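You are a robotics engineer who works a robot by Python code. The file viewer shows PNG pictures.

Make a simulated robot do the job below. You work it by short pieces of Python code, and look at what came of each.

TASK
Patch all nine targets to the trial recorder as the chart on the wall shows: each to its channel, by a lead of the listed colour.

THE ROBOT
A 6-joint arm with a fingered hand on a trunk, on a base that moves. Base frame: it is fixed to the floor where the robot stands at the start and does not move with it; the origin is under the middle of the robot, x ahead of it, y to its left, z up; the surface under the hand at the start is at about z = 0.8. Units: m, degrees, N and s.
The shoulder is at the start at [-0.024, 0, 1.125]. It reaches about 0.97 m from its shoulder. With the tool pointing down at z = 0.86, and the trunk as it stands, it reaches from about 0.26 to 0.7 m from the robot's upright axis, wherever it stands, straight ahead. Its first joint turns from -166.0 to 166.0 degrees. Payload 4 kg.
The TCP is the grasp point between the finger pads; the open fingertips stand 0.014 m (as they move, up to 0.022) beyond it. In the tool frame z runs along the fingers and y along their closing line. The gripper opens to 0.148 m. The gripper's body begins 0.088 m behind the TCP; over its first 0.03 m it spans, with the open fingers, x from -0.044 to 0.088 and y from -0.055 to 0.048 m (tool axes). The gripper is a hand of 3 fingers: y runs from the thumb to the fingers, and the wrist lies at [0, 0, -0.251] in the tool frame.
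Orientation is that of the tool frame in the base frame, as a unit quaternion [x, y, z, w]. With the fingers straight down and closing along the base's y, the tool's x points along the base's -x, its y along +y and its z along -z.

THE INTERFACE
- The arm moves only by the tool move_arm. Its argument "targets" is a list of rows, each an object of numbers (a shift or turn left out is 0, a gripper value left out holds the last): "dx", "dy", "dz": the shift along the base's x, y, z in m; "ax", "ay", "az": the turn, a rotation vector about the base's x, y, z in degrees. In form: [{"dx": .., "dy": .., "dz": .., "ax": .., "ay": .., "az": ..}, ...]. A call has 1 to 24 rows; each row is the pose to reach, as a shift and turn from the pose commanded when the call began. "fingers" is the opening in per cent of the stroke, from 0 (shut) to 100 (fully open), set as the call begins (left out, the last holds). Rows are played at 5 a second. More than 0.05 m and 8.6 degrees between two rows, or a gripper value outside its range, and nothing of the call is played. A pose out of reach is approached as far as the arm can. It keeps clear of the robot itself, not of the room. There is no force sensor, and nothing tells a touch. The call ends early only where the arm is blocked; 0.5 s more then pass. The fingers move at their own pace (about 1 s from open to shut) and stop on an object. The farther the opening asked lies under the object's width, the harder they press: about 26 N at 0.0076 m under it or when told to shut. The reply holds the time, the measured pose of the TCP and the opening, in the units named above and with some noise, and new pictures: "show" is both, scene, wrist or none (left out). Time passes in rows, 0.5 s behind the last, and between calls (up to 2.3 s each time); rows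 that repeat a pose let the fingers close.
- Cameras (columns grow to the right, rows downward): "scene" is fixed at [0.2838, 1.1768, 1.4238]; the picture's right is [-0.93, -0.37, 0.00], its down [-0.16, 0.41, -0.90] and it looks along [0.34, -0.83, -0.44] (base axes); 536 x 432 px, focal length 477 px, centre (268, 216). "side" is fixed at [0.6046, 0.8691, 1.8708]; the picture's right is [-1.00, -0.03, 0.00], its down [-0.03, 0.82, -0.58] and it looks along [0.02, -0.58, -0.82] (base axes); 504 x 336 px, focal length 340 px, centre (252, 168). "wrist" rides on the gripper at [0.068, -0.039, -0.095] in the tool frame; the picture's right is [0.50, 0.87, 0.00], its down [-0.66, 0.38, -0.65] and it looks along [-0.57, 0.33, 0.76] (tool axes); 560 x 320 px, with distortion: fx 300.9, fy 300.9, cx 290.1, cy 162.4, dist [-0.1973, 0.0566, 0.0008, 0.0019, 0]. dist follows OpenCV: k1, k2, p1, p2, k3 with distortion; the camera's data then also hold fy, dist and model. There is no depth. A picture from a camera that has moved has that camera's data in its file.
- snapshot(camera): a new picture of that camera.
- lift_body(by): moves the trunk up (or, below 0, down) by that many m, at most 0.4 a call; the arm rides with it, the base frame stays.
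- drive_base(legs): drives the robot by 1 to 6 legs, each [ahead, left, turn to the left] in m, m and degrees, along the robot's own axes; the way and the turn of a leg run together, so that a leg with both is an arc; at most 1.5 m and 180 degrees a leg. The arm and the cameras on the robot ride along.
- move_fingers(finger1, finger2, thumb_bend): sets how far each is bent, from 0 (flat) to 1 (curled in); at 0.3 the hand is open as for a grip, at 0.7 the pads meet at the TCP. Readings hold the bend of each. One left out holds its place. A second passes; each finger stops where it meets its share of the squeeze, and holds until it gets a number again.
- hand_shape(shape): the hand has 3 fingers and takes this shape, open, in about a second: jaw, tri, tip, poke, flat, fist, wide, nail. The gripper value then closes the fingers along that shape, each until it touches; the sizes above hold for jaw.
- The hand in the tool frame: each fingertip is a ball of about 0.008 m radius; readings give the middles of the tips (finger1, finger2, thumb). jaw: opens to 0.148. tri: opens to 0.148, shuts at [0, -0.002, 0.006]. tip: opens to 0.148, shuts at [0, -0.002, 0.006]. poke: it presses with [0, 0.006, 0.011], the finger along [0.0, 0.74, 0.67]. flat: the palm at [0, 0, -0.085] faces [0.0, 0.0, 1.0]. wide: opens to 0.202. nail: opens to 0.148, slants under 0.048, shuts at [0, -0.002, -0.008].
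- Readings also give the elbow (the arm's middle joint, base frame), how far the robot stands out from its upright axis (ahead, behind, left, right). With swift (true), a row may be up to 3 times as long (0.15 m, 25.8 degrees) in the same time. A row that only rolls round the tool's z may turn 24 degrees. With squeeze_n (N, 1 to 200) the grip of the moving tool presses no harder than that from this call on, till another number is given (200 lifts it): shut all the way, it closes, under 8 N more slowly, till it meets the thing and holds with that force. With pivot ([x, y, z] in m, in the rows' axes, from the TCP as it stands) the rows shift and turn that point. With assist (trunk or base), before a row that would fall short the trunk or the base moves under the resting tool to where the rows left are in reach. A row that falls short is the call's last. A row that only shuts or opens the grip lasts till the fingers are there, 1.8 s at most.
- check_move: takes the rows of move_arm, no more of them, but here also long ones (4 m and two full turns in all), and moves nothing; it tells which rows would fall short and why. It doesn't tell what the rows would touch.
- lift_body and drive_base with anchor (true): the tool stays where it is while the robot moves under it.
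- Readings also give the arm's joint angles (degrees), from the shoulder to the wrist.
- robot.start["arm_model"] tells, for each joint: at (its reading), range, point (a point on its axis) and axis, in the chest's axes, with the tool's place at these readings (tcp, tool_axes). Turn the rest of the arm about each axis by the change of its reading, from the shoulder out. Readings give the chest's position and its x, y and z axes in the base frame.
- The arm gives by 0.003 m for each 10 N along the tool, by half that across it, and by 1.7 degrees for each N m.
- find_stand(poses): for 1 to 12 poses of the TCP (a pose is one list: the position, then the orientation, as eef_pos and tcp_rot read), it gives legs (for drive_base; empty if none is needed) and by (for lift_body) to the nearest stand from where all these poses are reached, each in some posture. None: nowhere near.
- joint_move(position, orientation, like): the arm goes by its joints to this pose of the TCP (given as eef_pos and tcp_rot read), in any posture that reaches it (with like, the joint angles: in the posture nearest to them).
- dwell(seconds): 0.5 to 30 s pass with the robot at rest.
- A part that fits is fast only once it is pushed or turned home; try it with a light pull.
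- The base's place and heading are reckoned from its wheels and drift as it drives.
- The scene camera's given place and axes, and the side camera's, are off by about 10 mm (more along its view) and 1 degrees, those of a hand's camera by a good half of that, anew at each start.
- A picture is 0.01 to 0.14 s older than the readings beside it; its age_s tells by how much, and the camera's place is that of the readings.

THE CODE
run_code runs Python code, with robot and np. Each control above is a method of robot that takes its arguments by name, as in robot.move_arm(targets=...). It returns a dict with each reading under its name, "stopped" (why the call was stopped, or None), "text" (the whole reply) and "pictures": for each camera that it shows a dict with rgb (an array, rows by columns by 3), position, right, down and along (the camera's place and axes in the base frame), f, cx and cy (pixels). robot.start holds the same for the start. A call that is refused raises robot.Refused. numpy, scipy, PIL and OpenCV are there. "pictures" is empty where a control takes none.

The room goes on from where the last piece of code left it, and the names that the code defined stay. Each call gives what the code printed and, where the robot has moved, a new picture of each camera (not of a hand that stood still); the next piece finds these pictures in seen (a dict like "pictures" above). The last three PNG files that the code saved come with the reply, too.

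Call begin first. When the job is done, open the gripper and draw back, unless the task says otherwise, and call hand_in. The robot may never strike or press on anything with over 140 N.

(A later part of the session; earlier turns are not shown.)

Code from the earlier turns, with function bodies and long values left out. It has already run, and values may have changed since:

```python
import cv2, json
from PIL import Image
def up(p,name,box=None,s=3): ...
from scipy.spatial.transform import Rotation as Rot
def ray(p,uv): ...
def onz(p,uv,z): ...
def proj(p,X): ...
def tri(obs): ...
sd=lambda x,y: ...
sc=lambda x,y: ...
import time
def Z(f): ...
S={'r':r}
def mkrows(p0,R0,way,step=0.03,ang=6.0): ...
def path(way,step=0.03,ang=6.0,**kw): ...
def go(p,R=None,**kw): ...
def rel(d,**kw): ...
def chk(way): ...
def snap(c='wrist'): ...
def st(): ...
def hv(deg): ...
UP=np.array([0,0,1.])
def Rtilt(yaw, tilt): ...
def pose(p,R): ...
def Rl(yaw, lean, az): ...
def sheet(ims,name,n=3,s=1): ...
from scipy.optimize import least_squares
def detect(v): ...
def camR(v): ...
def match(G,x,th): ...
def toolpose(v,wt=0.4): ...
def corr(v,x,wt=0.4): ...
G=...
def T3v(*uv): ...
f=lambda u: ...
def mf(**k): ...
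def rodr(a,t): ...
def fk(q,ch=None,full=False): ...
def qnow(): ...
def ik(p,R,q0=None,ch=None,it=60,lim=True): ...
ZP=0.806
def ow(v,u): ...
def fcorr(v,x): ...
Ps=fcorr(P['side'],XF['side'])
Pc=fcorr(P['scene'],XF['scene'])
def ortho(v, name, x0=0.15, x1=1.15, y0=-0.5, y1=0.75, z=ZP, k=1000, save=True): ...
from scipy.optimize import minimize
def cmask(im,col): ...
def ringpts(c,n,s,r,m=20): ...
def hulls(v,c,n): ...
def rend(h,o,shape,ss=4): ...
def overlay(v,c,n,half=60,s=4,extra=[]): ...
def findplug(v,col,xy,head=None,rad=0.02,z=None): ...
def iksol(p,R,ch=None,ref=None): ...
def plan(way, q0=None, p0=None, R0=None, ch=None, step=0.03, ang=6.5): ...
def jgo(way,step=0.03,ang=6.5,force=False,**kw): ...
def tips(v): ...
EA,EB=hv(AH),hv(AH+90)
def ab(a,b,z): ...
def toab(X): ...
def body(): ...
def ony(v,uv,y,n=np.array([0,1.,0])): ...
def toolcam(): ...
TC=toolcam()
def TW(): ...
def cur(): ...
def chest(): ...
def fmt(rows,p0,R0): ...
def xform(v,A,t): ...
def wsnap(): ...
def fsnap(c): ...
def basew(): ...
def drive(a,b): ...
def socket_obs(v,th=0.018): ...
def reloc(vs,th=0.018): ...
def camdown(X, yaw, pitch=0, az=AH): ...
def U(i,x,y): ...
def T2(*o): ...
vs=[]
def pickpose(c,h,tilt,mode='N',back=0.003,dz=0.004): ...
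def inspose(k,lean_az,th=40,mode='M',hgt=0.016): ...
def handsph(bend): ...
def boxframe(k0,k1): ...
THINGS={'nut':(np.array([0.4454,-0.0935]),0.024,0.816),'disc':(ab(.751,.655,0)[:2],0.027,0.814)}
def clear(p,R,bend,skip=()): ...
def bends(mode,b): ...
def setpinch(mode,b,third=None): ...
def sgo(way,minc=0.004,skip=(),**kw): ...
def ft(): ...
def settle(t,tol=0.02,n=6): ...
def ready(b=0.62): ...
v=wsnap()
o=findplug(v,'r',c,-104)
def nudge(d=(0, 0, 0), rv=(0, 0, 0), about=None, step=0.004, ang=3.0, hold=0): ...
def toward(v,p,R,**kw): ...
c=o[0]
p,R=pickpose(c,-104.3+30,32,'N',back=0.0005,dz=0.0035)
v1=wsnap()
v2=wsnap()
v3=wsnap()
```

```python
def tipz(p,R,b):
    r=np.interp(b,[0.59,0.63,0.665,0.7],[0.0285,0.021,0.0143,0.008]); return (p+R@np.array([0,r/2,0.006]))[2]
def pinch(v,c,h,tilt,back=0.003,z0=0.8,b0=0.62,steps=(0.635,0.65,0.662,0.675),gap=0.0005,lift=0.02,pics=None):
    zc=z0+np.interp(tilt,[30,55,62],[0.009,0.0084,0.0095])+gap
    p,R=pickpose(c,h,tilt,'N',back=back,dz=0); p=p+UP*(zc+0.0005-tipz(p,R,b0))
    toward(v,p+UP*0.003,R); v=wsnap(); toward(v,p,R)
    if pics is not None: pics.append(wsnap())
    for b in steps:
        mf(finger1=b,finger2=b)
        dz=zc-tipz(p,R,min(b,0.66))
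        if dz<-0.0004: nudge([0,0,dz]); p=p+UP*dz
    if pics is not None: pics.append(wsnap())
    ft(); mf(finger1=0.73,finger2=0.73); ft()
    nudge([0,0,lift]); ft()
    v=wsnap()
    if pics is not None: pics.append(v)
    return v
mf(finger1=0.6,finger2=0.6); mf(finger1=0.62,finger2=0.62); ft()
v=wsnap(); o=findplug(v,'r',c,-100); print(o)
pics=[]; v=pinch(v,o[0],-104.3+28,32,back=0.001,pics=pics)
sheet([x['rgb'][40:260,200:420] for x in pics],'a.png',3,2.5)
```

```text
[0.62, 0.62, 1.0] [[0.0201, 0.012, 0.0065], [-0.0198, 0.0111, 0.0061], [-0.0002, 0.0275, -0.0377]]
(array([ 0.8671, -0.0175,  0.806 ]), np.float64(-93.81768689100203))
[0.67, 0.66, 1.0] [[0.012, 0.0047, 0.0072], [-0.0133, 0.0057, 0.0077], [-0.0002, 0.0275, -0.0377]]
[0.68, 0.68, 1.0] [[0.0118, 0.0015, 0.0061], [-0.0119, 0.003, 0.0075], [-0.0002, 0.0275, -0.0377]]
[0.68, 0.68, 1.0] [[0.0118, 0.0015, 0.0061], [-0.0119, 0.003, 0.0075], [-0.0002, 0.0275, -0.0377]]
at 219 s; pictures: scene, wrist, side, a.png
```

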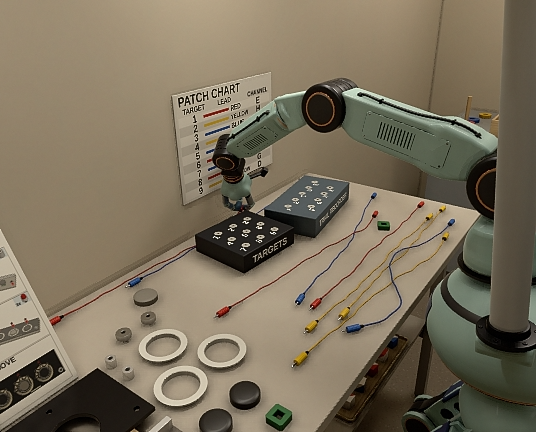

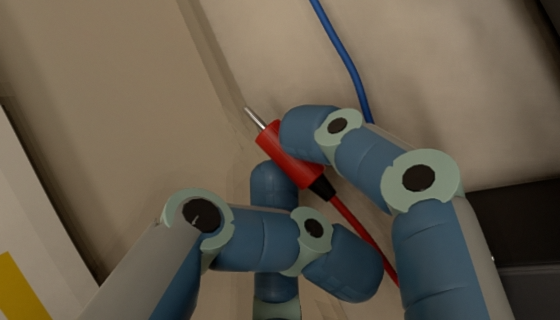

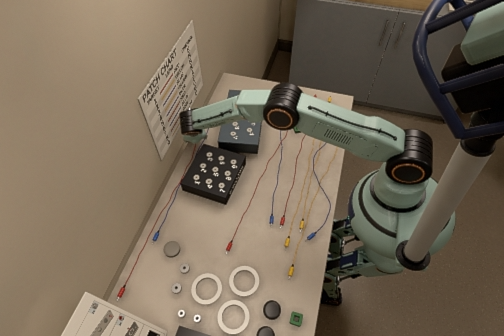

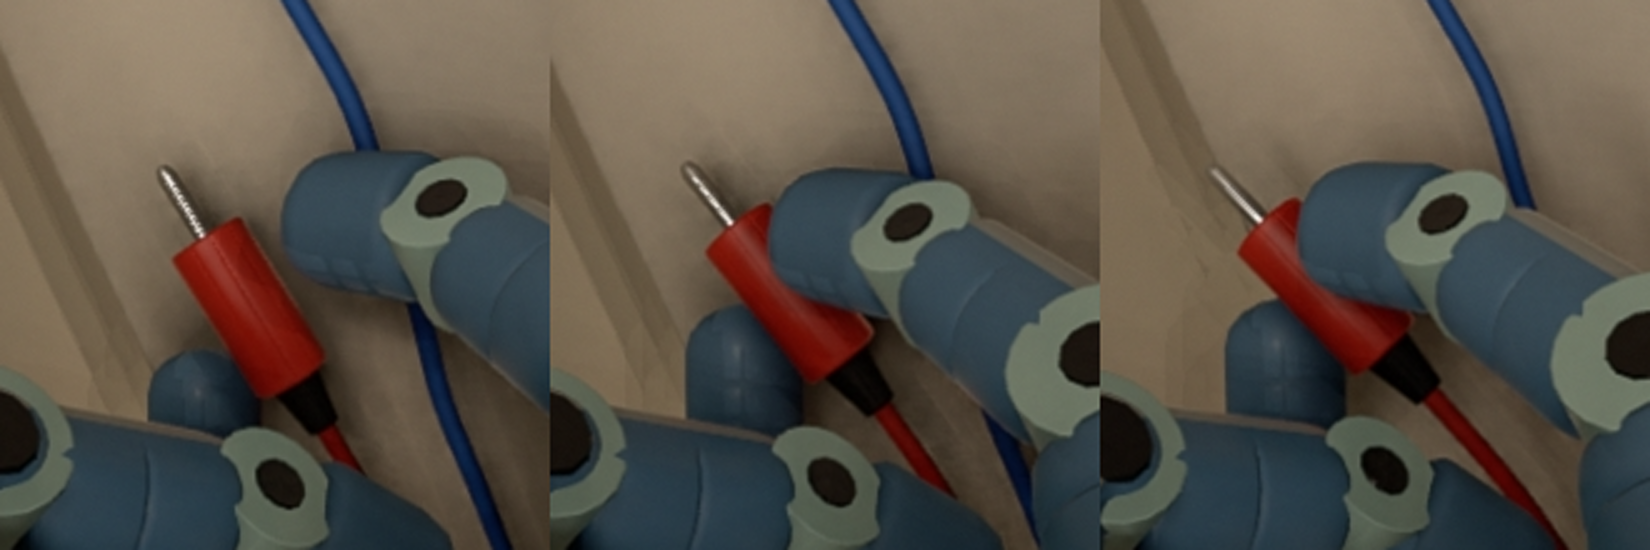

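```python
for X in [ab(0.81,0.25,1.1),ab(0.81,0.45,1.35),ab(0.80,0.53,1.50),ab(0.655,0.625,1.50),ab(0.67,0.35,1.3),ab(0.68,0.1,1.1)]:
    print(toab(X))
    for h in [-100,-80,-60,-45]:
        out=[]
        for t in [50,70,90,110]:
            q,g=iksol(X,Rtilt(h,t))
            if g: out.append((t,q[2:].round(0).astype(int).tolist()))
        print('  ',h,out)
```

```text
[0.81 0.25 1.1 ]
   -100 [(50, [36, -51, 89, -81]), (70, [40, -70, 93, -72]), (90, [40, -88, 99, -67]), (110, [36, -106, 107, -66])]
   -80 [(50, [67, -56, 64, -81]), (70, [74, -80, 70, -61]), (90, [76, -99, 83, -48]), (110, [72, -114, 98, -42])]
   -60 [(50, [84, -63, 43, -86]), (70, [94, -100, 52, -51]), (90, [97, -119, 71, -32]), (110, [92, -131, 92, -25])]
   -45 [(50, [92, -68, 26, -92]), (70, [104, -122, 40, -38]), (90, [107, -140, 66, -20]), (110, [102, -148, 90, -14])]
[0.81 0.45 1.35]
   -100 []
   -80 [(110, [40, -113, 98, -83])]
   -60 [(70, [51, -73, 77, -96]), (90, [66, -97, 78, -76]), (110, [73, -118, 87, -62])]
   -45 [(50, [45, -44, 71, -123]), (70, [70, -74, 58, -94]), (90, [83, -105, 62, -66]), (110, [88, -128, 77, -48])]
[0.8  0.53 1.5 ]
   -100 []
   -80 []
   -60 [(110, [40, -114, 81, -91])]
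   -45 [(90, [49, -92, 68, -98]), (110, [64, -119, 71, -75])]
[0.655 0.625 1.5  ]
   -100 []
   -80 []
   -60 [(90, [37, -99, 100, -103]), (110, [59, -116, 100, -89])]
   -45 [(70, [37, -76, 92, -112]), (90, [63, -96, 87, -92]), (110, [77, -117, 90, -77])]
[0.67 0.35 1.3 ]
   -100 [(50, [55, -52, 105, -79]), (70, [63, -69, 107, -73]), (90, [71, -85, 113, -67])]
   -80 [(50, [75, -53, 86, -86]), (70, [86, -73, 89, -71]), (90, [94, -91, 96, -59]), (110, [99, -106, 108, -51])]
   -60 [(50, [90, -54, 67, -96]), (70, [103, -80, 68, -72]), (90, [112, -103, 79, -53]), (110, [116, -119, 96, -39])]
   -45 [(50, [98, -50, 52, -109]), (70, [112, -87, 51, -74]), (90, [123, -116, 66, -46]), (110, [126, -134, 88, -30])]
[0.68 0.1  1.1 ]
   -100 [(50, [87, -57, 64, -69]), (70, [92, -77, 74, -51]), (90, [93, -92, 89, -39]), (110, [90, -104, 105, -33])]
   -80 [(50, [102, -67, 44, -73]), (70, [109, -97, 58, -42]), (90, [112, -112, 78, -26]), (110, [108, -121, 100, -18])]
   -60 [(50, [112, -82, 24, -75]), (70, [122, -128, 44, -27]), (90, [125, -140, 74, -12]), (110, [120, -145, 100, -6])]
   -45 [(50, [115, -108, 7, -62]), (70, [127, -161, 39, -8])]
at 219 s; pictures: none, as the robot has not moved
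```

```python
def both(name='a.png',s=2):
    a=fsnap('scene')['rgb']; b=fsnap('side')['rgb']; b=cv2.resize(b,(648,432)); up(np.hstack([a,b]),name,s=s*0.75)
p,R=cur()
sgo([(p+UP*0.08-EA*0.015,R),(ab(0.815,0.25,1.08),Rtilt(-65,55)),(ab(0.82,0.38,1.30),Rtilt(-55,85))],step=0.02,ang=5); st()
```

```text
pos [0.8874, 0.163, 1.3007] q [-23.2, 24.5, 0.0, 81.6, -98.9, 64.4, -66.6] w 0.0377 [0.68, 0.68, 1.0] [[0.0118, 0.0015, 0.0061], [-0.0119, 0.003, 0.0075], [-0.0002, 0.0275, -0.0377]] base [0.2123, 0.2899, -14.8] t 225.7
at 226 s; pictures: scene, wrist, side
```

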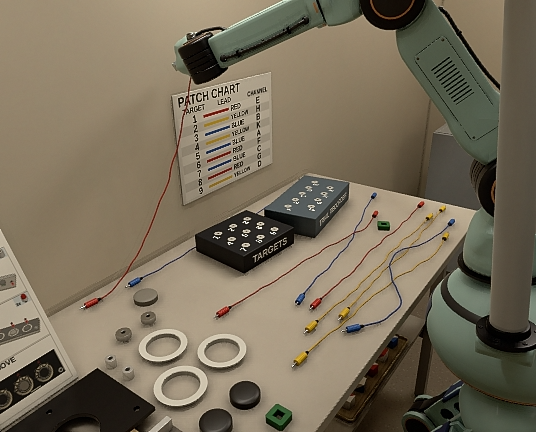

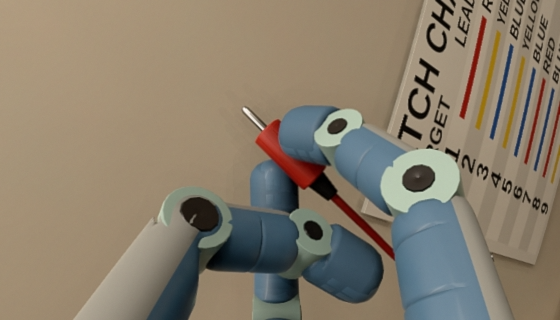

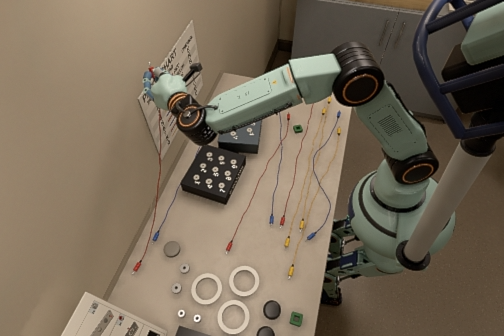

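```python
print(iksol(ab(0.83,0.60,1.48),Rtilt(-42,105)))
sgo([(ab(0.83,0.54,1.39),Rtilt(-45,100)),(ab(0.83,0.58,1.50),Rtilt(-42,105))],step=0.015,ang=5); st()
S['r']=robot.dwell(seconds=2)
```

```text
(array([ -39.7302,   38.2951,   43.9076, -110.4189,   66.8216,  -85.531 ]), True)
pos [0.9482, 0.3587, 1.4989] q [-38.4, 36.0, 0.0, 44.7, -109.9, 65.1, -86.7] w 0.0371 [0.68, 0.68, 1.0] [[0.0118, 0.0015, 0.0061], [-0.0129, 0.0037, 0.0072], [-0.0002, 0.0275, -0.0377]] base [0.2123, 0.2899, -14.8] t 233.1
at 235 s; pictures: scene, wrist, side
```

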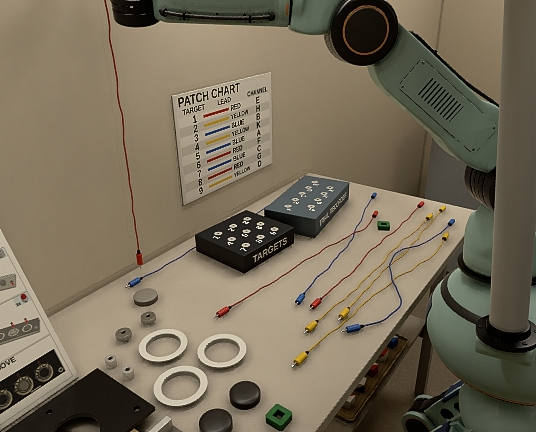

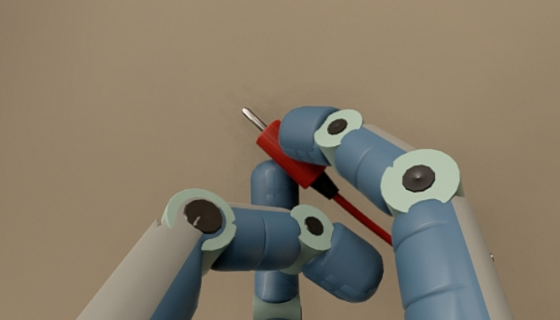

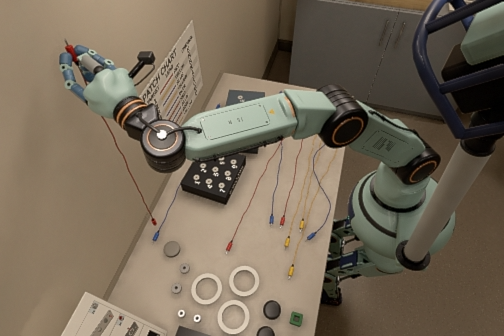

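```python
X,e=tri([(Pc,(139.5,259)),(Ps,(153.5,221))]); print(toab(X),e,toab(cur()[0]))
off=X-cur()[0]
tgt=ab(0.65,0.615,0.865)-off
sgo([(tgt,Rtilt(-42,105))],step=0.008); st()
S['r']=robot.dwell(seconds=3)
def redblob(v,X,col='r',rad=25):
    u=proj(v,X)[0].astype(int); m=cmask(v['rgb'],col); b=cv2.GaussianBlur(m,(0,0),2.0)
    mm=np.zeros_like(b); mm[max(0,u[1]-rad):u[1]+rad,max(0,u[0]-rad):u[0]+rad]=1
    y,x=np.unravel_index((b*mm).argmax(),b.shape); return np.array([x,y],float)
for i in range(3):
    a,b=fsnap('scene'),fsnap('side'); Xe=cur()[0]+off
    X,e=tri([(a,redblob(a,Xe,rad=14)),(b,redblob(b,Xe,rad=12))]); print(toab(X),e); S['r']=robot.dwell(seconds=0.5)
```

```text
[0.8343 0.5985 0.8485] [0.0004, 0.0004] [0.8312 0.582  1.4992]
pos [0.7721, 0.4197, 1.5151] q [-54.4, 12.9, 0.0, 81.6, -112.1, 85.2, -79.3] w 0.0373 [0.69, 0.68, 1.0] [[0.0111, 0.0014, 0.0056], [-0.0129, 0.0037, 0.0072], [-0.0002, 0.0275, -0.0377]] base [0.2123, 0.2899, -14.8] t 242.9
[0.6695 0.5969 0.8611] [0.0001, 0.0001]
[0.6646 0.5966 0.8649] [0.0012, 0.0012]
[0.6625 0.5952 0.8625] [0.0007, 0.0007]
at 248 s; pictures: scene, wrist, side
```

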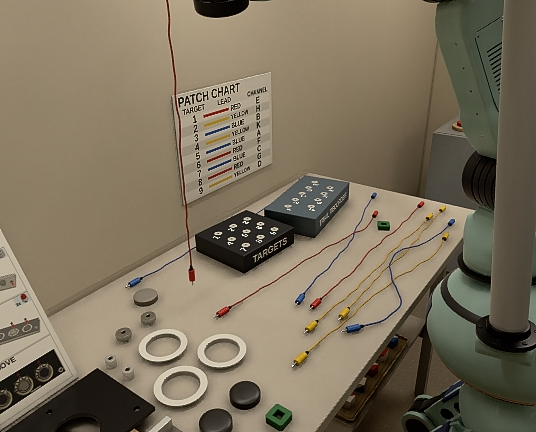

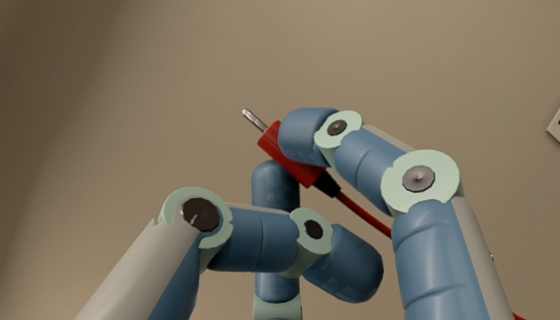

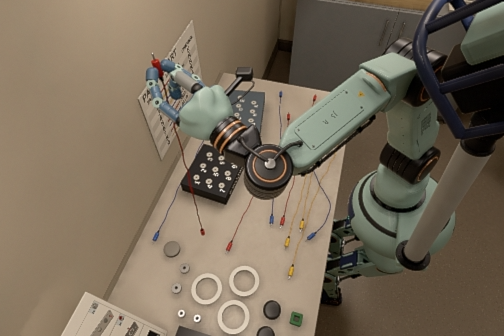

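```python
nudge(ab(-0.005,0.026,0),step=0.003); nudge([0,0,-0.034],step=0.005)
p=toab(cur()[0]); print(p)
sgo([(ab(p[0],p[1]-0.06,p[2]-0.035),Rtilt(-45,103)),(ab(0.665,0.34,1.22),Rtilt(-70,70))],step=0.015,ang=4); st()
```

```text
[0.6401 0.6251 1.4817]
pos [0.7289, 0.1637, 1.2209] q [-27.2, 12.3, 0.0, 104.7, -80.4, 74.4, -59.0] w 0.0373 [0.69, 0.68, 1.0] [[0.0111, 0.0017, 0.0055], [-0.0115, 0.0032, 0.0054], [-0.0002, 0.0275, -0.0377]] base [0.2123, 0.2898, -14.8] t 258.8
at 259 s; pictures: scene, wrist, side
```

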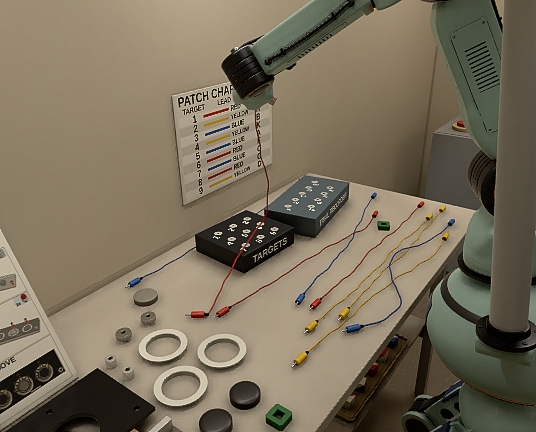

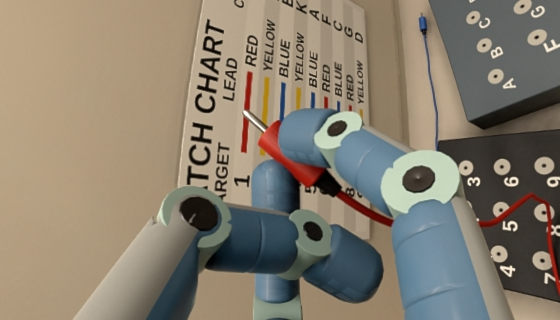

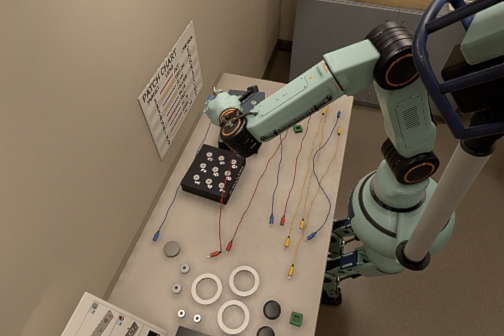

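```python
sgo([(ab(0.68,0.18,1.06),Rtilt(-90,45)),(ab(0.68,0.04,0.915),Rtilt(-104,30))],step=0.02,ang=4); st()
DIM=dict(r=.00675,l=.0137)
def hulls(v,c,n,D=None):
    D=D or DIM; r,l=D['r'],D['l']; out=[]
    for parts in ([(-l,r-.0004),(-l+.0004,r),(l-.0004,r),(l,r-.0004)],[(-l,.0045),(-l-.0102,.0028)],[(l,.0018),(.026,.0018),(.0273,.0012),(.0278,.0003)]):
        u=proj(v,np.vstack([ringpts(c,n,s,rr,28) for s,rr in parts])).astype(np.float32)
        out.append(cv2.convexHull(u)[:,0])
    return out
def fingermask(tp,shape,o):
    t=np.array(tp[0]); dj=t+np.array([.866*.017,.5*.017-0.0,-.0125]); m=np.zeros(shape,np.uint8)
    for s in np.linspace(0.0,1.2,8):
        X=t+(dj-t)*s; u=proj(TC,X)[0]-o; rr=(0.0092+0.0018*min(1,s*3))*301/np.linalg.norm(X-TC['position'])
        cv2.circle(m,(int(round(u[0])),int(round(u[1]))),int(round(rr)),1,-1)
    return m
def inhand(v,col,x0=None,show=None,th0=35):
    tp=S['r']['fingertips']; o=np.array([200,60]); cr=v['rgb'][60:235,200:380]
    mc,mk=cmask(cr,col),cmask(cr,'k'); keep=1-fingermask(tp,mc.shape,o).astype(np.float32)
    xm=(tp[0][0]+tp[1][0])/2*0.6
    def geo(x):
        th,ps=np.radians(x[3]*2),np.radians(x[4]*2)
        return x[:3]/1000,np.array([np.sin(ps),-np.sin(th)*np.cos(ps),np.cos(th)*np.cos(ps)])
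    def cost(x):
        c,n=geo(x); h=hulls(TC,c,n); b=rend(h[0],o,mc.shape); t=rend(h[1],o,mc.shape)
        s=(np.array([0,0.004,0.006])-c)@n; xp=(c+n*s)[0]
        return float((keep*(b*(1-t)*(1-2*mc)+0.6*t*(1-2*mk))).sum())+8*((xp-xm)/0.001)**2+0.6*(x[4]*2/2.0)**2
    if x0 is None:
        x0=min([np.array([0,y,z,t/2,0.]) for y in (2,5,8) for z in (4,7,10,13) for t in (th0-10,th0,th0+10)],key=cost)
    for k in (1.5,0.5):
        s=minimize(cost,x0,method='Nelder-Mead',options=dict(initial_simplex=np.vstack([x0,x0+np.eye(5)*k]),xatol=0.03,fatol=0.2,maxfev=400)); x0=s.x
    c,n=geo(x0)
    if show:
        q=dict(TC); im=v['rgb'].copy(); q['rgb']=im
        Image.fromarray(overlay(q,c+n*0.004,n,half=1,s=1)) if 0 else None
        Image.fromarray(overlay(q,c,n,half=85,s=5)).save(show)
    return c,n,x0
t=time.time(); v=wsnap(); ch,nh,xh=inhand(v,'r',show='a.png',th0=58); print(ch,nh,xh[3:]*2,time.time()-t)
```

```text
pos [0.6675, -0.1304, 0.9126] q [16.3, 43.0, 0.0, 81.8, -38.3, 45.4, -80.2] w 0.0373 [0.69, 0.68, 1.0] [[0.0111, 0.0017, 0.0055], [-0.0115, 0.0032, 0.0054], [-0.0002, 0.0275, -0.0377]] base [0.2123, 0.2898, -14.8] t 266.4
[0.0008 0.0063 0.013 ] [-0.0022 -0.8645  0.5026] [59.8277 -0.1262] 2.3514888286590576
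at 266 s; pictures: scene, wrist, side, a.png
```

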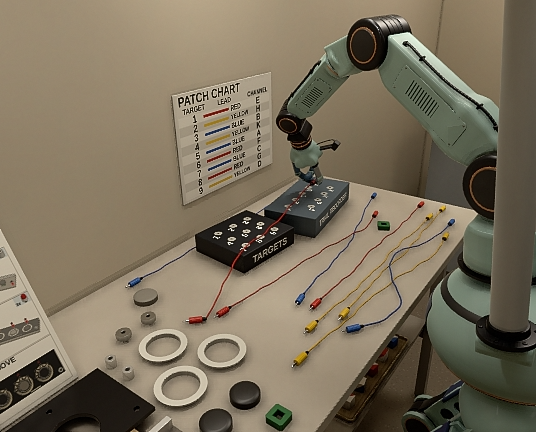

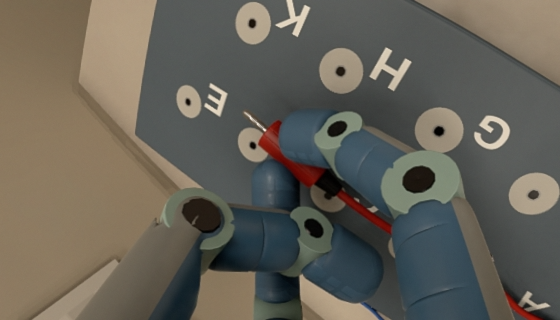

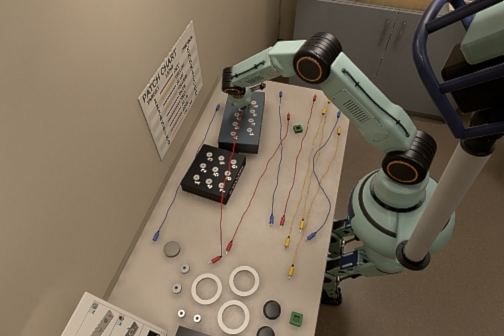

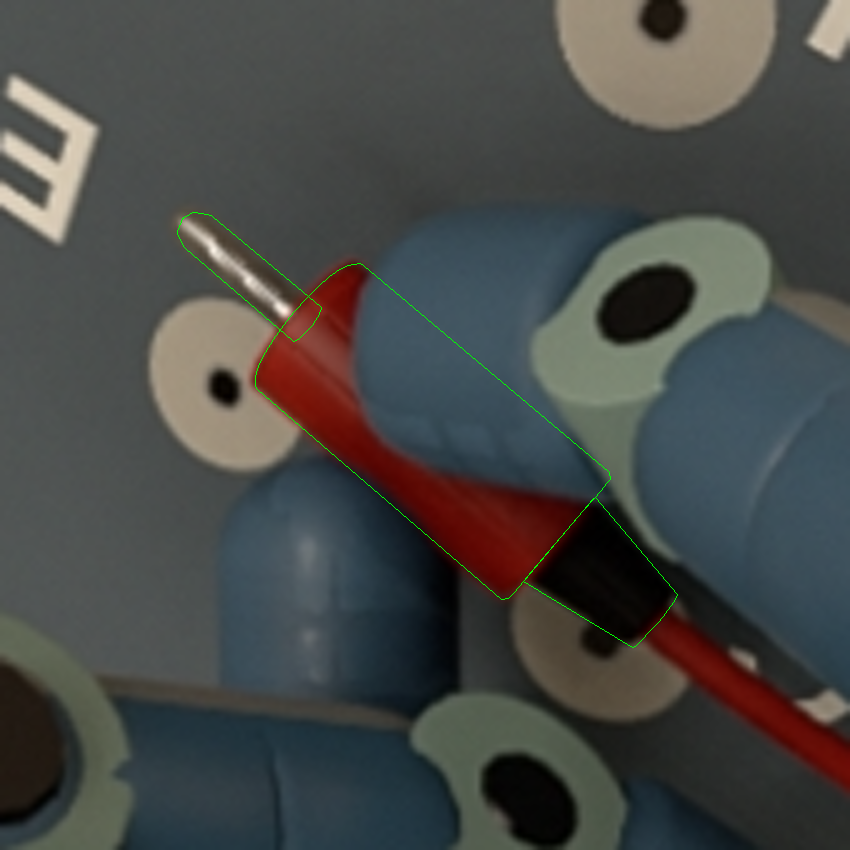

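```python
p,R=v['tool']; X=p+R@ch; print(X,R@nh)
nudge([0,0,0.8635+0.0072-X[2]]); 
mf(finger1=0.65,finger2=0.65); mf(finger1=0.62,finger2=0.62); ft()
nudge([0,0,0.02]); v=wsnap(); rR=findplug(v,'r',X,-104,z=0.8700); print(rR)
nudge([0,0,0.08],step=0.02)
up(v,'a.png',s=2)
```

```text
[ 0.6669 -0.1311  0.8981] [-0.2339 -0.9722 -0.0071]
[0.61, 0.62, 1.0] [[0.0212, 0.0113, 0.0052], [-0.019, 0.0107, 0.0062], [0.0005, 0.0286, -0.0373]]
no plug found
None
at 273 s; pictures: scene, wrist, side, a.png
```

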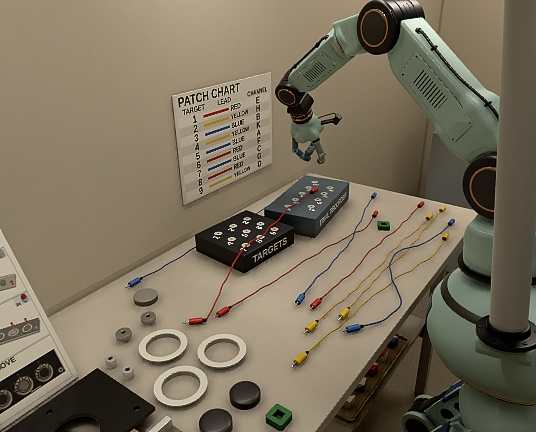

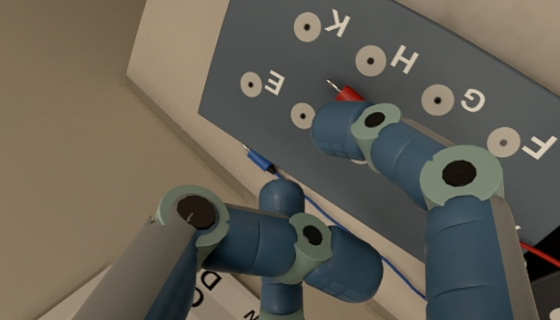

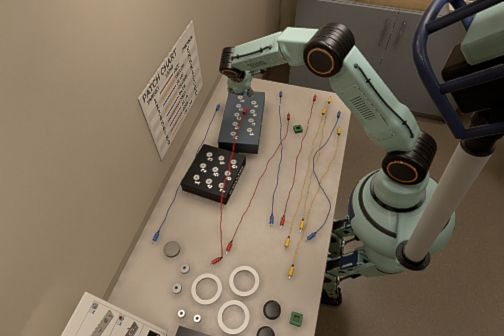

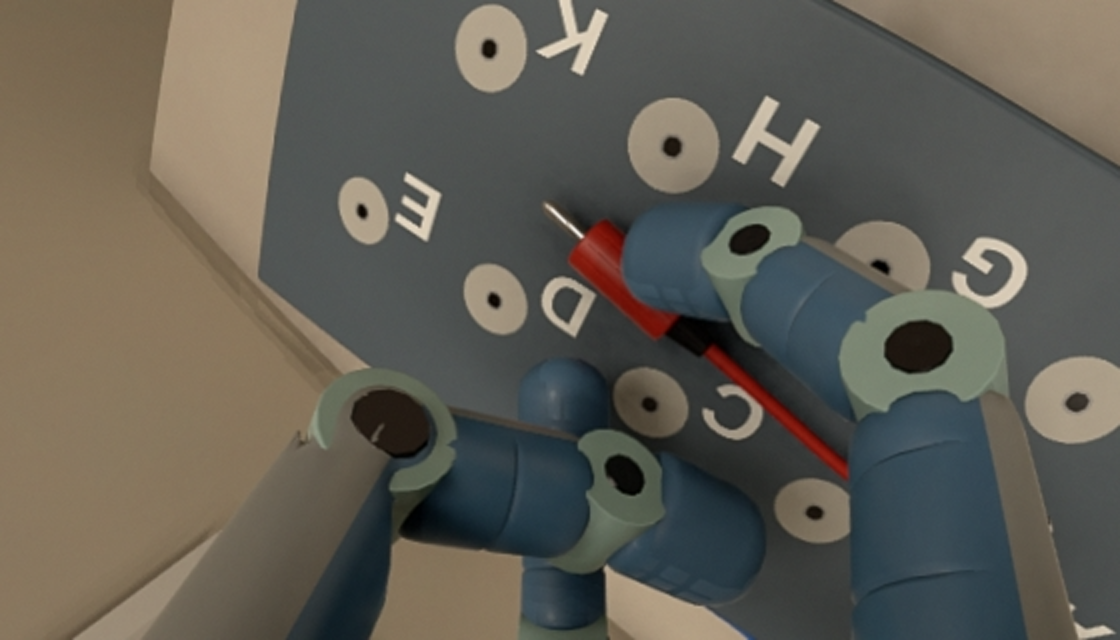

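```python
sgo([(ab(0.60,0.35,1.0),Rtilt(-90,0)),(ab(0.60,0.55,0.93),Rtilt(-60,0))],step=0.04)
mf(finger1=0.45,finger2=0.45)
v=wsnap(); up(v,'a.png',s=2)
ortho(v,'b.png',0.6,0.9,0.25,0.6,k=2500)
```

```text
off by [ 0.0021  0.0007 -0.0024] 0.2
at 278 s; pictures: scene, wrist, side, a.png, b.png
```

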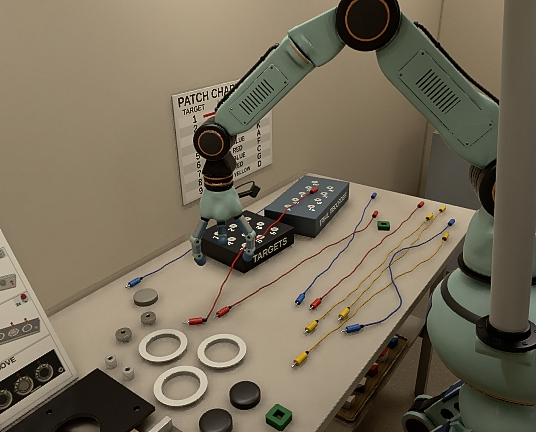

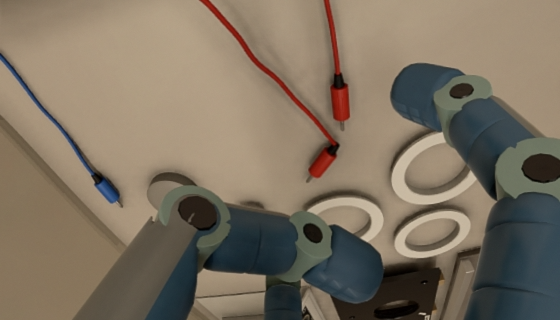

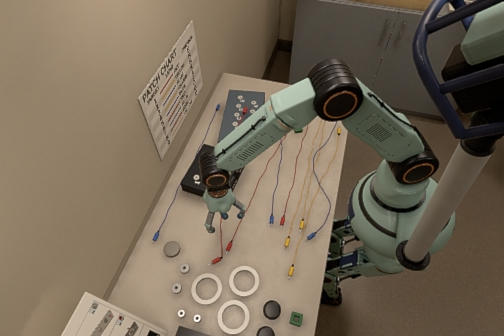

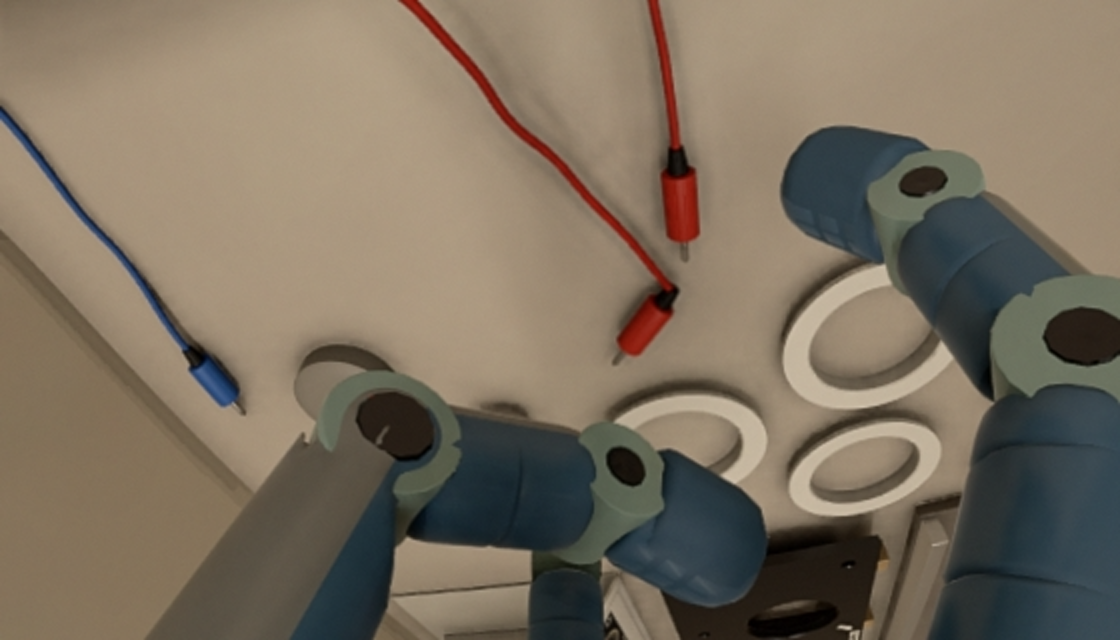

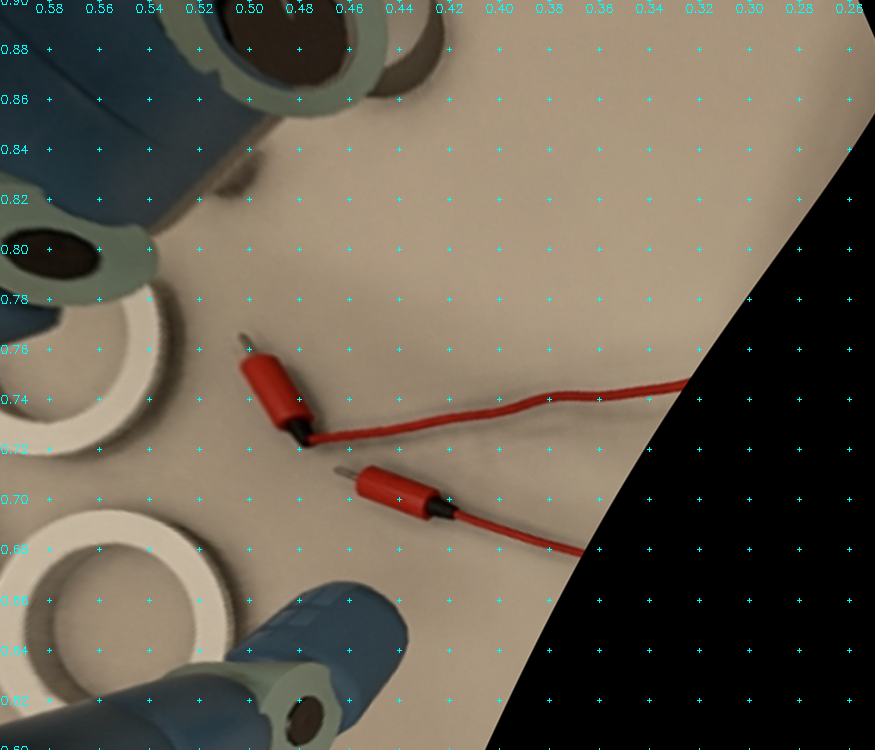

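```python
o=findplug(v,'r',(0.743,0.49),30); print(o)
THINGS.update({'ring1':(np.array([0.765,0.58]),0.048,0.81),'ring2':(np.array([0.648,0.552]),0.048,0.81),'roll':(np.array([0.835,0.513]),0.016,0.815)})
ready(0.615)
p,R=pickpose(o[0],58,55,dz=0.016); print(clear(*pickpose(o[0],58,55),bends('N',0.62)))
sgo([(p+UP*0.12,R),(p,R)],step=0.025); st()
v=wsnap(); o=findplug(v,'r',o[0],o[1]); print(o)
Image.fromarray(overlay(v,o[0],hv(o[1]),half=130,extra=tips(v))).save('b.png')
```

```text
(array([0.7437, 0.4895, 0.806 ]), np.float64(31.79743902351575))
{'table': -0.0028}
pos [0.738, 0.4869, 0.8321] q [-16.4, 48.2, 0.0, 111.8, 115.4, 46.8, 12.7] w 0.0367 [0.61, 0.61, 1.0] [[0.022, 0.0135, 0.0057], [-0.0218, 0.0123, 0.0067], [0.0005, 0.0286, -0.0373]] base [0.2123, 0.2898, -14.8] t 289.2
(array([0.7417, 0.4883, 0.806 ]), np.float64(33.046931192883136))
at 289 s; pictures: scene, wrist, side, b.png
```

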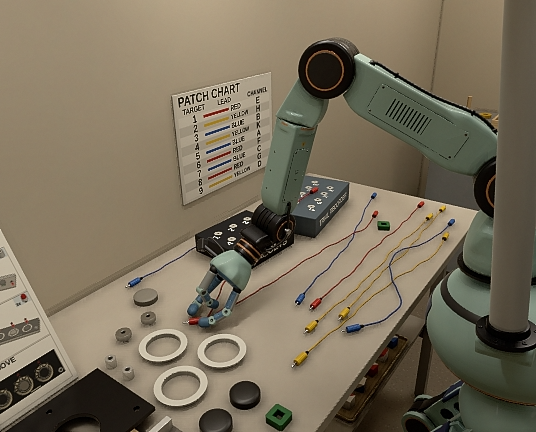

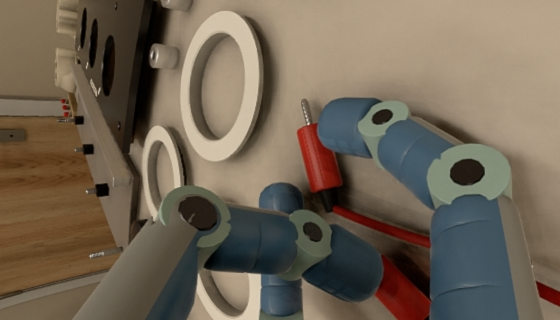

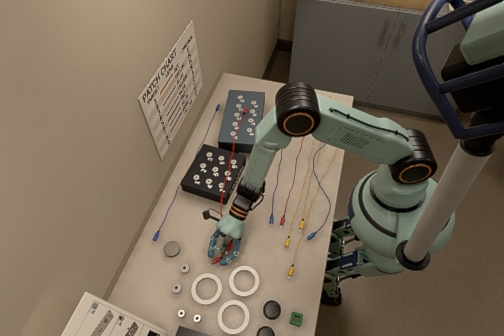

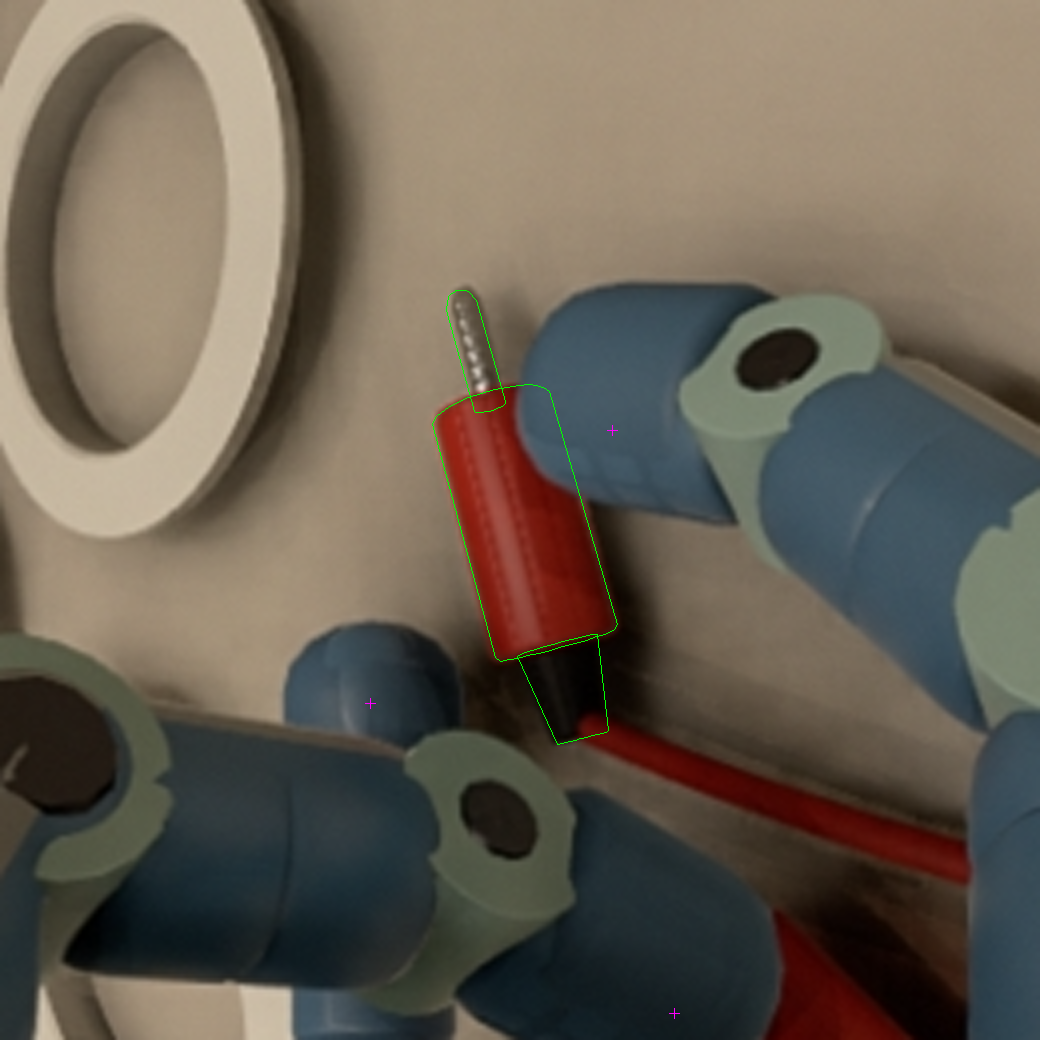

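```python
pics=[]; v=pinch(v,o[0],54,55,back=0.003,b0=0.615,pics=pics)
o2=findplug(pics[1],'r',o[0],54)
if o2:
    p,R=pics[1]['tool']; print('on table, tool frame',R.T@(o2[0]-p),R.T@hv(o2[1]))
for q in pics[1:]:
    ch,nh,xh=inhand(q,'r',show='b.png'); print(ch,nh,xh[3:]*2)
sheet([x['rgb'][40:260,200:420] for x in pics],'a.png',3,2.5)
```

```text
[0.65, 0.68, 1.0] [[0.0157, 0.0087, 0.0047], [-0.0094, 0.0077, 0.0054], [0.0002, 0.028, -0.0382]]
[0.64, 0.7, 1.0] [[0.0175, 0.0058, 0.007], [-0.0077, 0.004, 0.0051], [0.0002, 0.028, -0.0382]]
[0.64, 0.69, 1.0] [[0.0165, 0.008, 0.0083], [-0.0074, 0.0053, 0.006], [0.0002, 0.028, -0.0382]]
on table, tool frame [0.0025 0.0072 0.0102] [ 0.0795 -0.5712  0.8169]
[0.0029 0.0074 0.0094] [ 0.093  -0.5728  0.8144] [35.12    5.3387]
[0.0041 0.0072 0.0122] [ 0.0794 -0.5622  0.8232] [34.3297  4.5553]
at 300 s; pictures: scene, wrist, side, b.png, a.png
```

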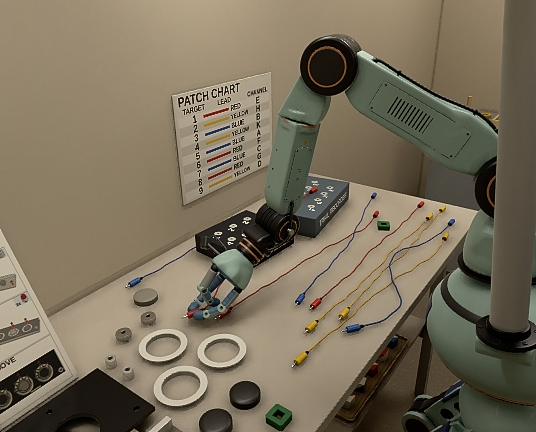

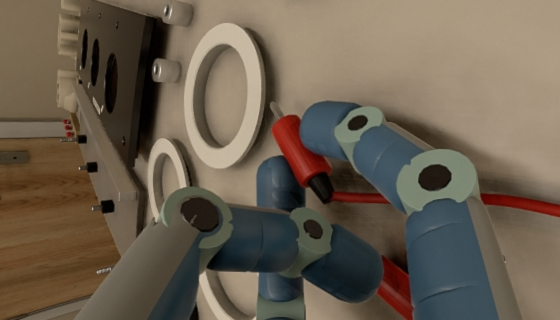

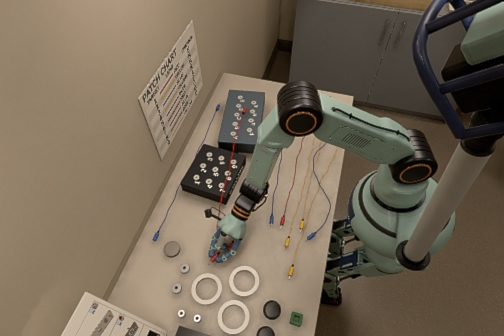

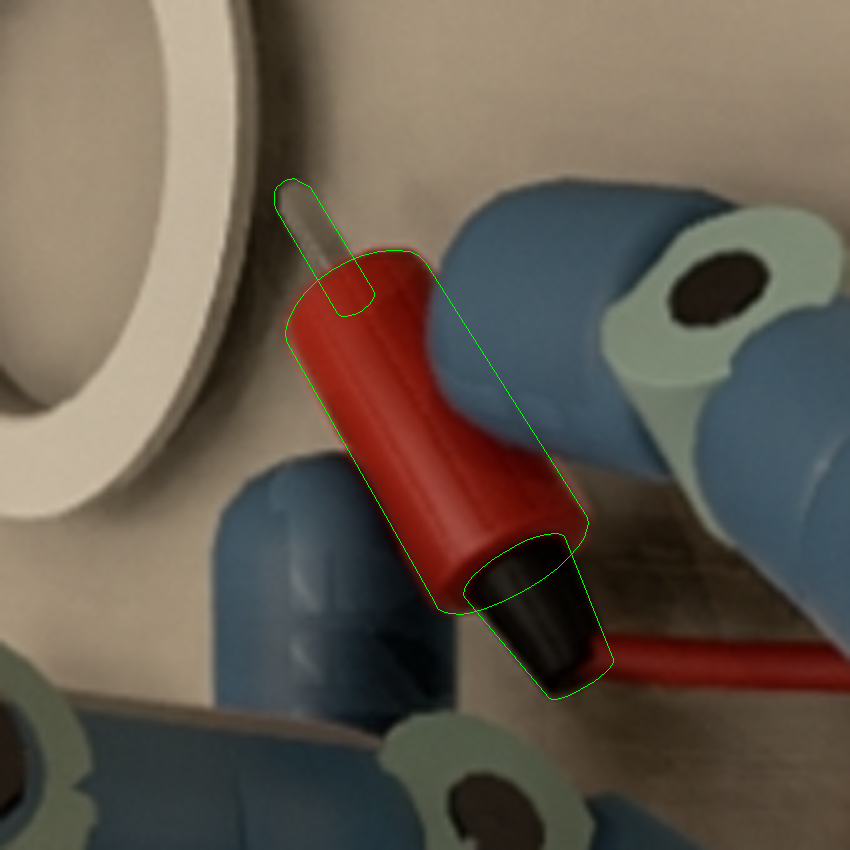

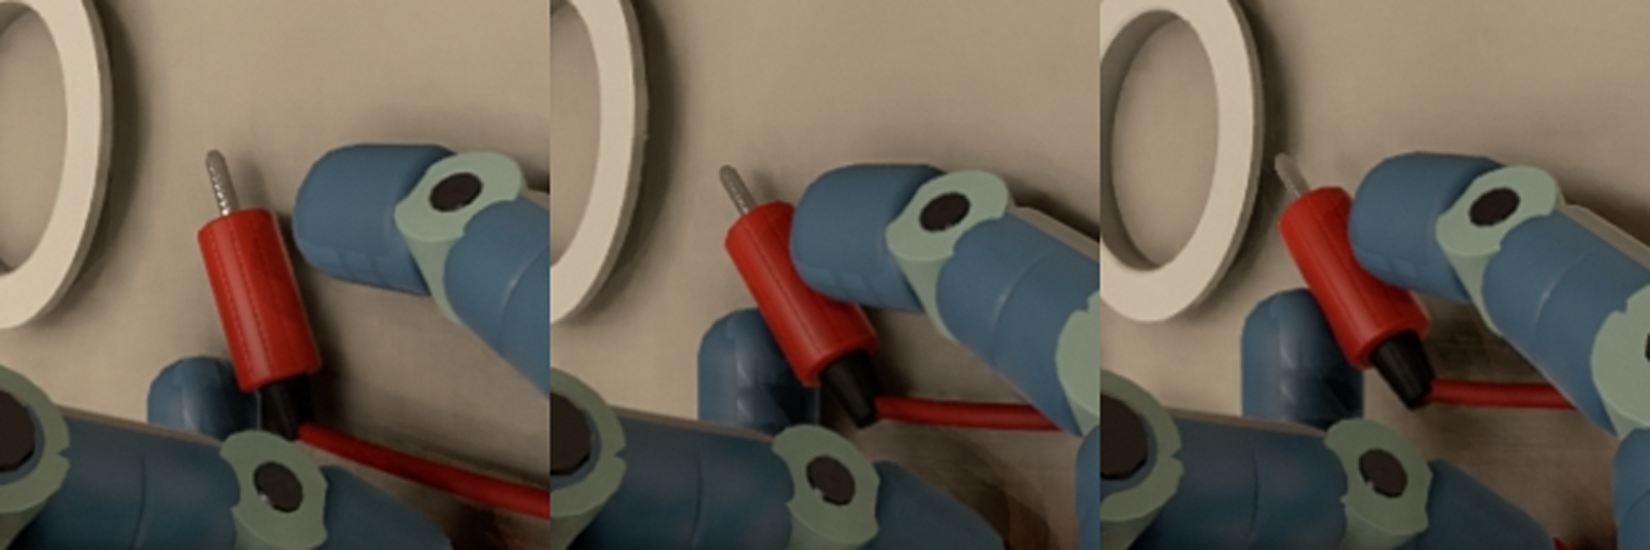

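```python
import inspect
from scipy.ndimage import map_coordinates as mapc
def findsock(v,k,X0=None,rd=None,win=0.004):
    X=np.array(G[k] if X0 is None else X0,float); im=v['rgb'].astype(np.float32); RD=rd or S.get('rd',0.011)
    for it in range(2):
        an=np.linspace(0,2*np.pi,72,endpoint=False); rs=np.arange(RD-win-0.0015,RD+win+0.0015,0.0001); pts=[]
        for a in an:
            e=np.array([np.cos(a),np.sin(a),0]); u=proj(v,X+np.outer(rs,e))
            if u.min()<1 or u[:,0].max()>558 or u[:,1].max()>318: continue
            c=np.stack([mapc(im[...,j],[u[:,1],u[:,0]],order=1) for j in range(3)],1); g=c[:,0]
            d=g[:-16]-g[16:]; i=d.argmax(); a_,b_=c[max(i-2,0)],c[min(i+18,len(c)-1)]
            if d[i]<28 or not(1.08<a_[0]/(a_[2]+1)<1.55) or a_[0]<70: continue
            if k.isdigit():
                if b_.max()>0.55*a_[0] or b_[2]>b_[0]*1.15 or b_[0]>1.8*b_[1]: continue
            elif not(0.9<b_[2]/(b_[0]+1)<1.3): continue
            mid=(a_[0]+b_[0])/2; j=i+np.argmax(g[i:i+17]<mid)
            if j<=0 or g[j-1]==g[j]: continue
            pts.append(X+e*(rs[j-1]+0.0001*(g[j-1]-mid)/(g[j-1]-g[j])))
        if len(pts)<14: print('socket poorly seen',len(pts)); return None
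        pts=np.array(pts)[:,:2]
        s=least_squares(lambda x:np.r_[(np.linalg.norm(pts-x[:2],axis=1)-x[2])/0.00015,(x[2]-RD)/(0.01 if rd else 0.0001)],np.r_[X[:2],RD],loss='cauchy',x_scale=0.001)
        X[:2]=s.x[:2]; win=0.0015
    S['last']=(s.x[2],int((np.abs(s.fun[:-1])<2).sum()))
    return X
for k in '5689':
    X=findsock(vs[0],k,rd=0.011); print(k,X-G[k],S['last'])
for k in 'BCG':
    X=findsock(vs[1],k,rd=0.011); print(k,X-G[k],S['last'])
def Rins(n,az):
    z=np.array([0,0,1.]); t=-(z-n*(n@z)); t/=np.linalg.norm(t)
    return np.stack([-UP,hv(az),np.cross(-UP,hv(az))],1)@np.stack([n,t,np.cross(n,t)],1).T
LT=0.0278
def hoverpose(k,az,ch,nh,h):
    R=Rins(nh,az); return G[k]+UP*h-R@(ch+nh*LT),R
for az in [76,100,121,140]:
    p,R=hoverpose('1',az,ch,nh,-0.014); print(az,iksol(p,R),clear(p,R,S['r']['bend']))
```

```text
5 [-0.0006  0.0005  0.    ] (np.float64(0.010588257837608106), 72)
6 [-0.0008  0.0006  0.    ] (np.float64(0.010591238224275068), 69)
8 [-0.0002  0.0008  0.    ] (np.float64(0.010594294615816771), 72)
9 [-0.0005  0.0008  0.    ] (np.float64(0.010579511364126916), 70)
B [-0.0005 -0.0005  0.    ] (np.float64(0.010667778234100153), 70)
C [-0.0008 -0.0002  0.    ] (np.float64(0.010598666347367076), 61)
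G [-0.0004  0.0001  0.    ] (np.float64(0.010559888291630163), 53)
76 (array([-19.0886,  62.0208,  51.1256, -36.455 ,  75.3978, 114.8166]), True) {'tbox': 0.0107}
100 (array([-19.5294,  51.1857,  74.7743, -47.85  ,  54.1935, 108.0124]), True) {'tbox': 0.0107}
121 (array([-17.7799,  44.5756,  89.5089, -61.3915,  37.4172, 103.5611]), True) {'tbox': 0.0107}
140 (array([-14.2417,  40.4702,  98.7729, -78.5333,  23.2137, 102.5261]), True) {'tbox': 0.0107}
at 300 s; pictures: none, as the robot has not moved
```

```python
S['rd']=0.0106
def inhand(v,col,x0=None,show=None,th0=35):
    tp=S['r']['fingertips']; o=np.array([200,60]); cr=v['rgb'][60:235,200:380]
    mc,mk=cmask(cr,col),cmask(cr,'k'); keep=1-fingermask(tp,mc.shape,o).astype(np.float32)
    xm=(tp[0][0]+tp[1][0])/2*0.9+S.get('xb',0.0)
    def geo(x):
        th,ps=np.radians(x[3]*2),np.radians(x[4]*2)
        return x[:3]/1000,np.array([np.sin(ps),-np.sin(th)*np.cos(ps),np.cos(th)*np.cos(ps)])
    def cost(x):
        c,n=geo(x); h=hulls(TC,c,n); b=rend(h[0],o,mc.shape); t=rend(h[1],o,mc.shape)
        s=(np.array([0,0.004,0.006])-c)@n; xp=(c+n*s)[0]
        return float((keep*(b*(1-t)*(1-2*mc)+0.6*t*(1-2*mk))).sum())+10*((xp-xm)/0.001)**2+0.6*(x[4]*2/2.0)**2
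    if x0 is None:
        x0=min([np.array([xm*1000,y,z,t/2,0.]) for y in (2,5,8) for z in (4,7,10,13) for t in (th0-10,th0,th0+10)],key=cost)
    for k in (1.5,0.5):
        s=minimize(cost,x0,method='Nelder-Mead',options=dict(initial_simplex=np.vstack([x0,x0+np.eye(5)*k]),xatol=0.03,fatol=0.2,maxfev=400)); x0=s.x
    c,n=geo(x0)
    if show:
        q=dict(TC); q['rgb']=v['rgb']; Image.fromarray(overlay(q,c,n,half=85,s=5)).save(show)
    return c,n,x0
def look(k,col,x0=None,fit=True,X0=None):
    v=wsnap(); p,R=v['tool']
    if fit: S['ih']=inhand(v,col,x0)
    c,n,x=S['ih']; X=findsock(v,k,X0); tip=p+R@(c+n*LT); nw=R@n
    seen_=X is not None
    if X is None: X=G[k].copy()
    print('ih',c,(x[3:]*2).round(1),'| sock-map',((X-G[k])*1000).round(1)[:2],S.get('last',(0,0))[1] if seen_ else 0,'| tip-sock mm',((tip-X)*1000).round(1),'axis',nw.round(3))
    S['L']=dict(v=v,X=X,tip=tip,n=nw,c=p+R@c)
    q=dict(v); im=overlay(q,p+R@c,nw,half=70,s=4,extra=[X])
    return im
p,R=hoverpose('1',121,ch,nh,0.015); p0,R0=cur()
sgo([(p0+UP*0.08,R0),(p+UP*0.07+EB*0.04,R),(p,R)],step=0.02); st()
Image.fromarray(look('1','r')).save('a.png')
```

```text
pos [0.8237, 0.2061, 0.9017] q [-18.1, 41.6, 0.0, 89.5, -57.8, 39.1, 99.6] w 0.0378 [0.63, 0.7, 1.0] [[0.0162, 0.0089, 0.0078], [-0.0072, 0.0043, 0.0054], [0.0002, 0.028, -0.0382]] base [0.2123, 0.2898, -14.8] t 307.3
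ih [0.0042 0.0077 0.0129] [35.8  5.9] | sock-map [-0.2 -1.1] 72 | tip-sock mm [ 1.3  4.3 14.5] axis [ 0.002  0.035 -0.999]
at 307 s; pictures: scene, wrist, side, a.png
```

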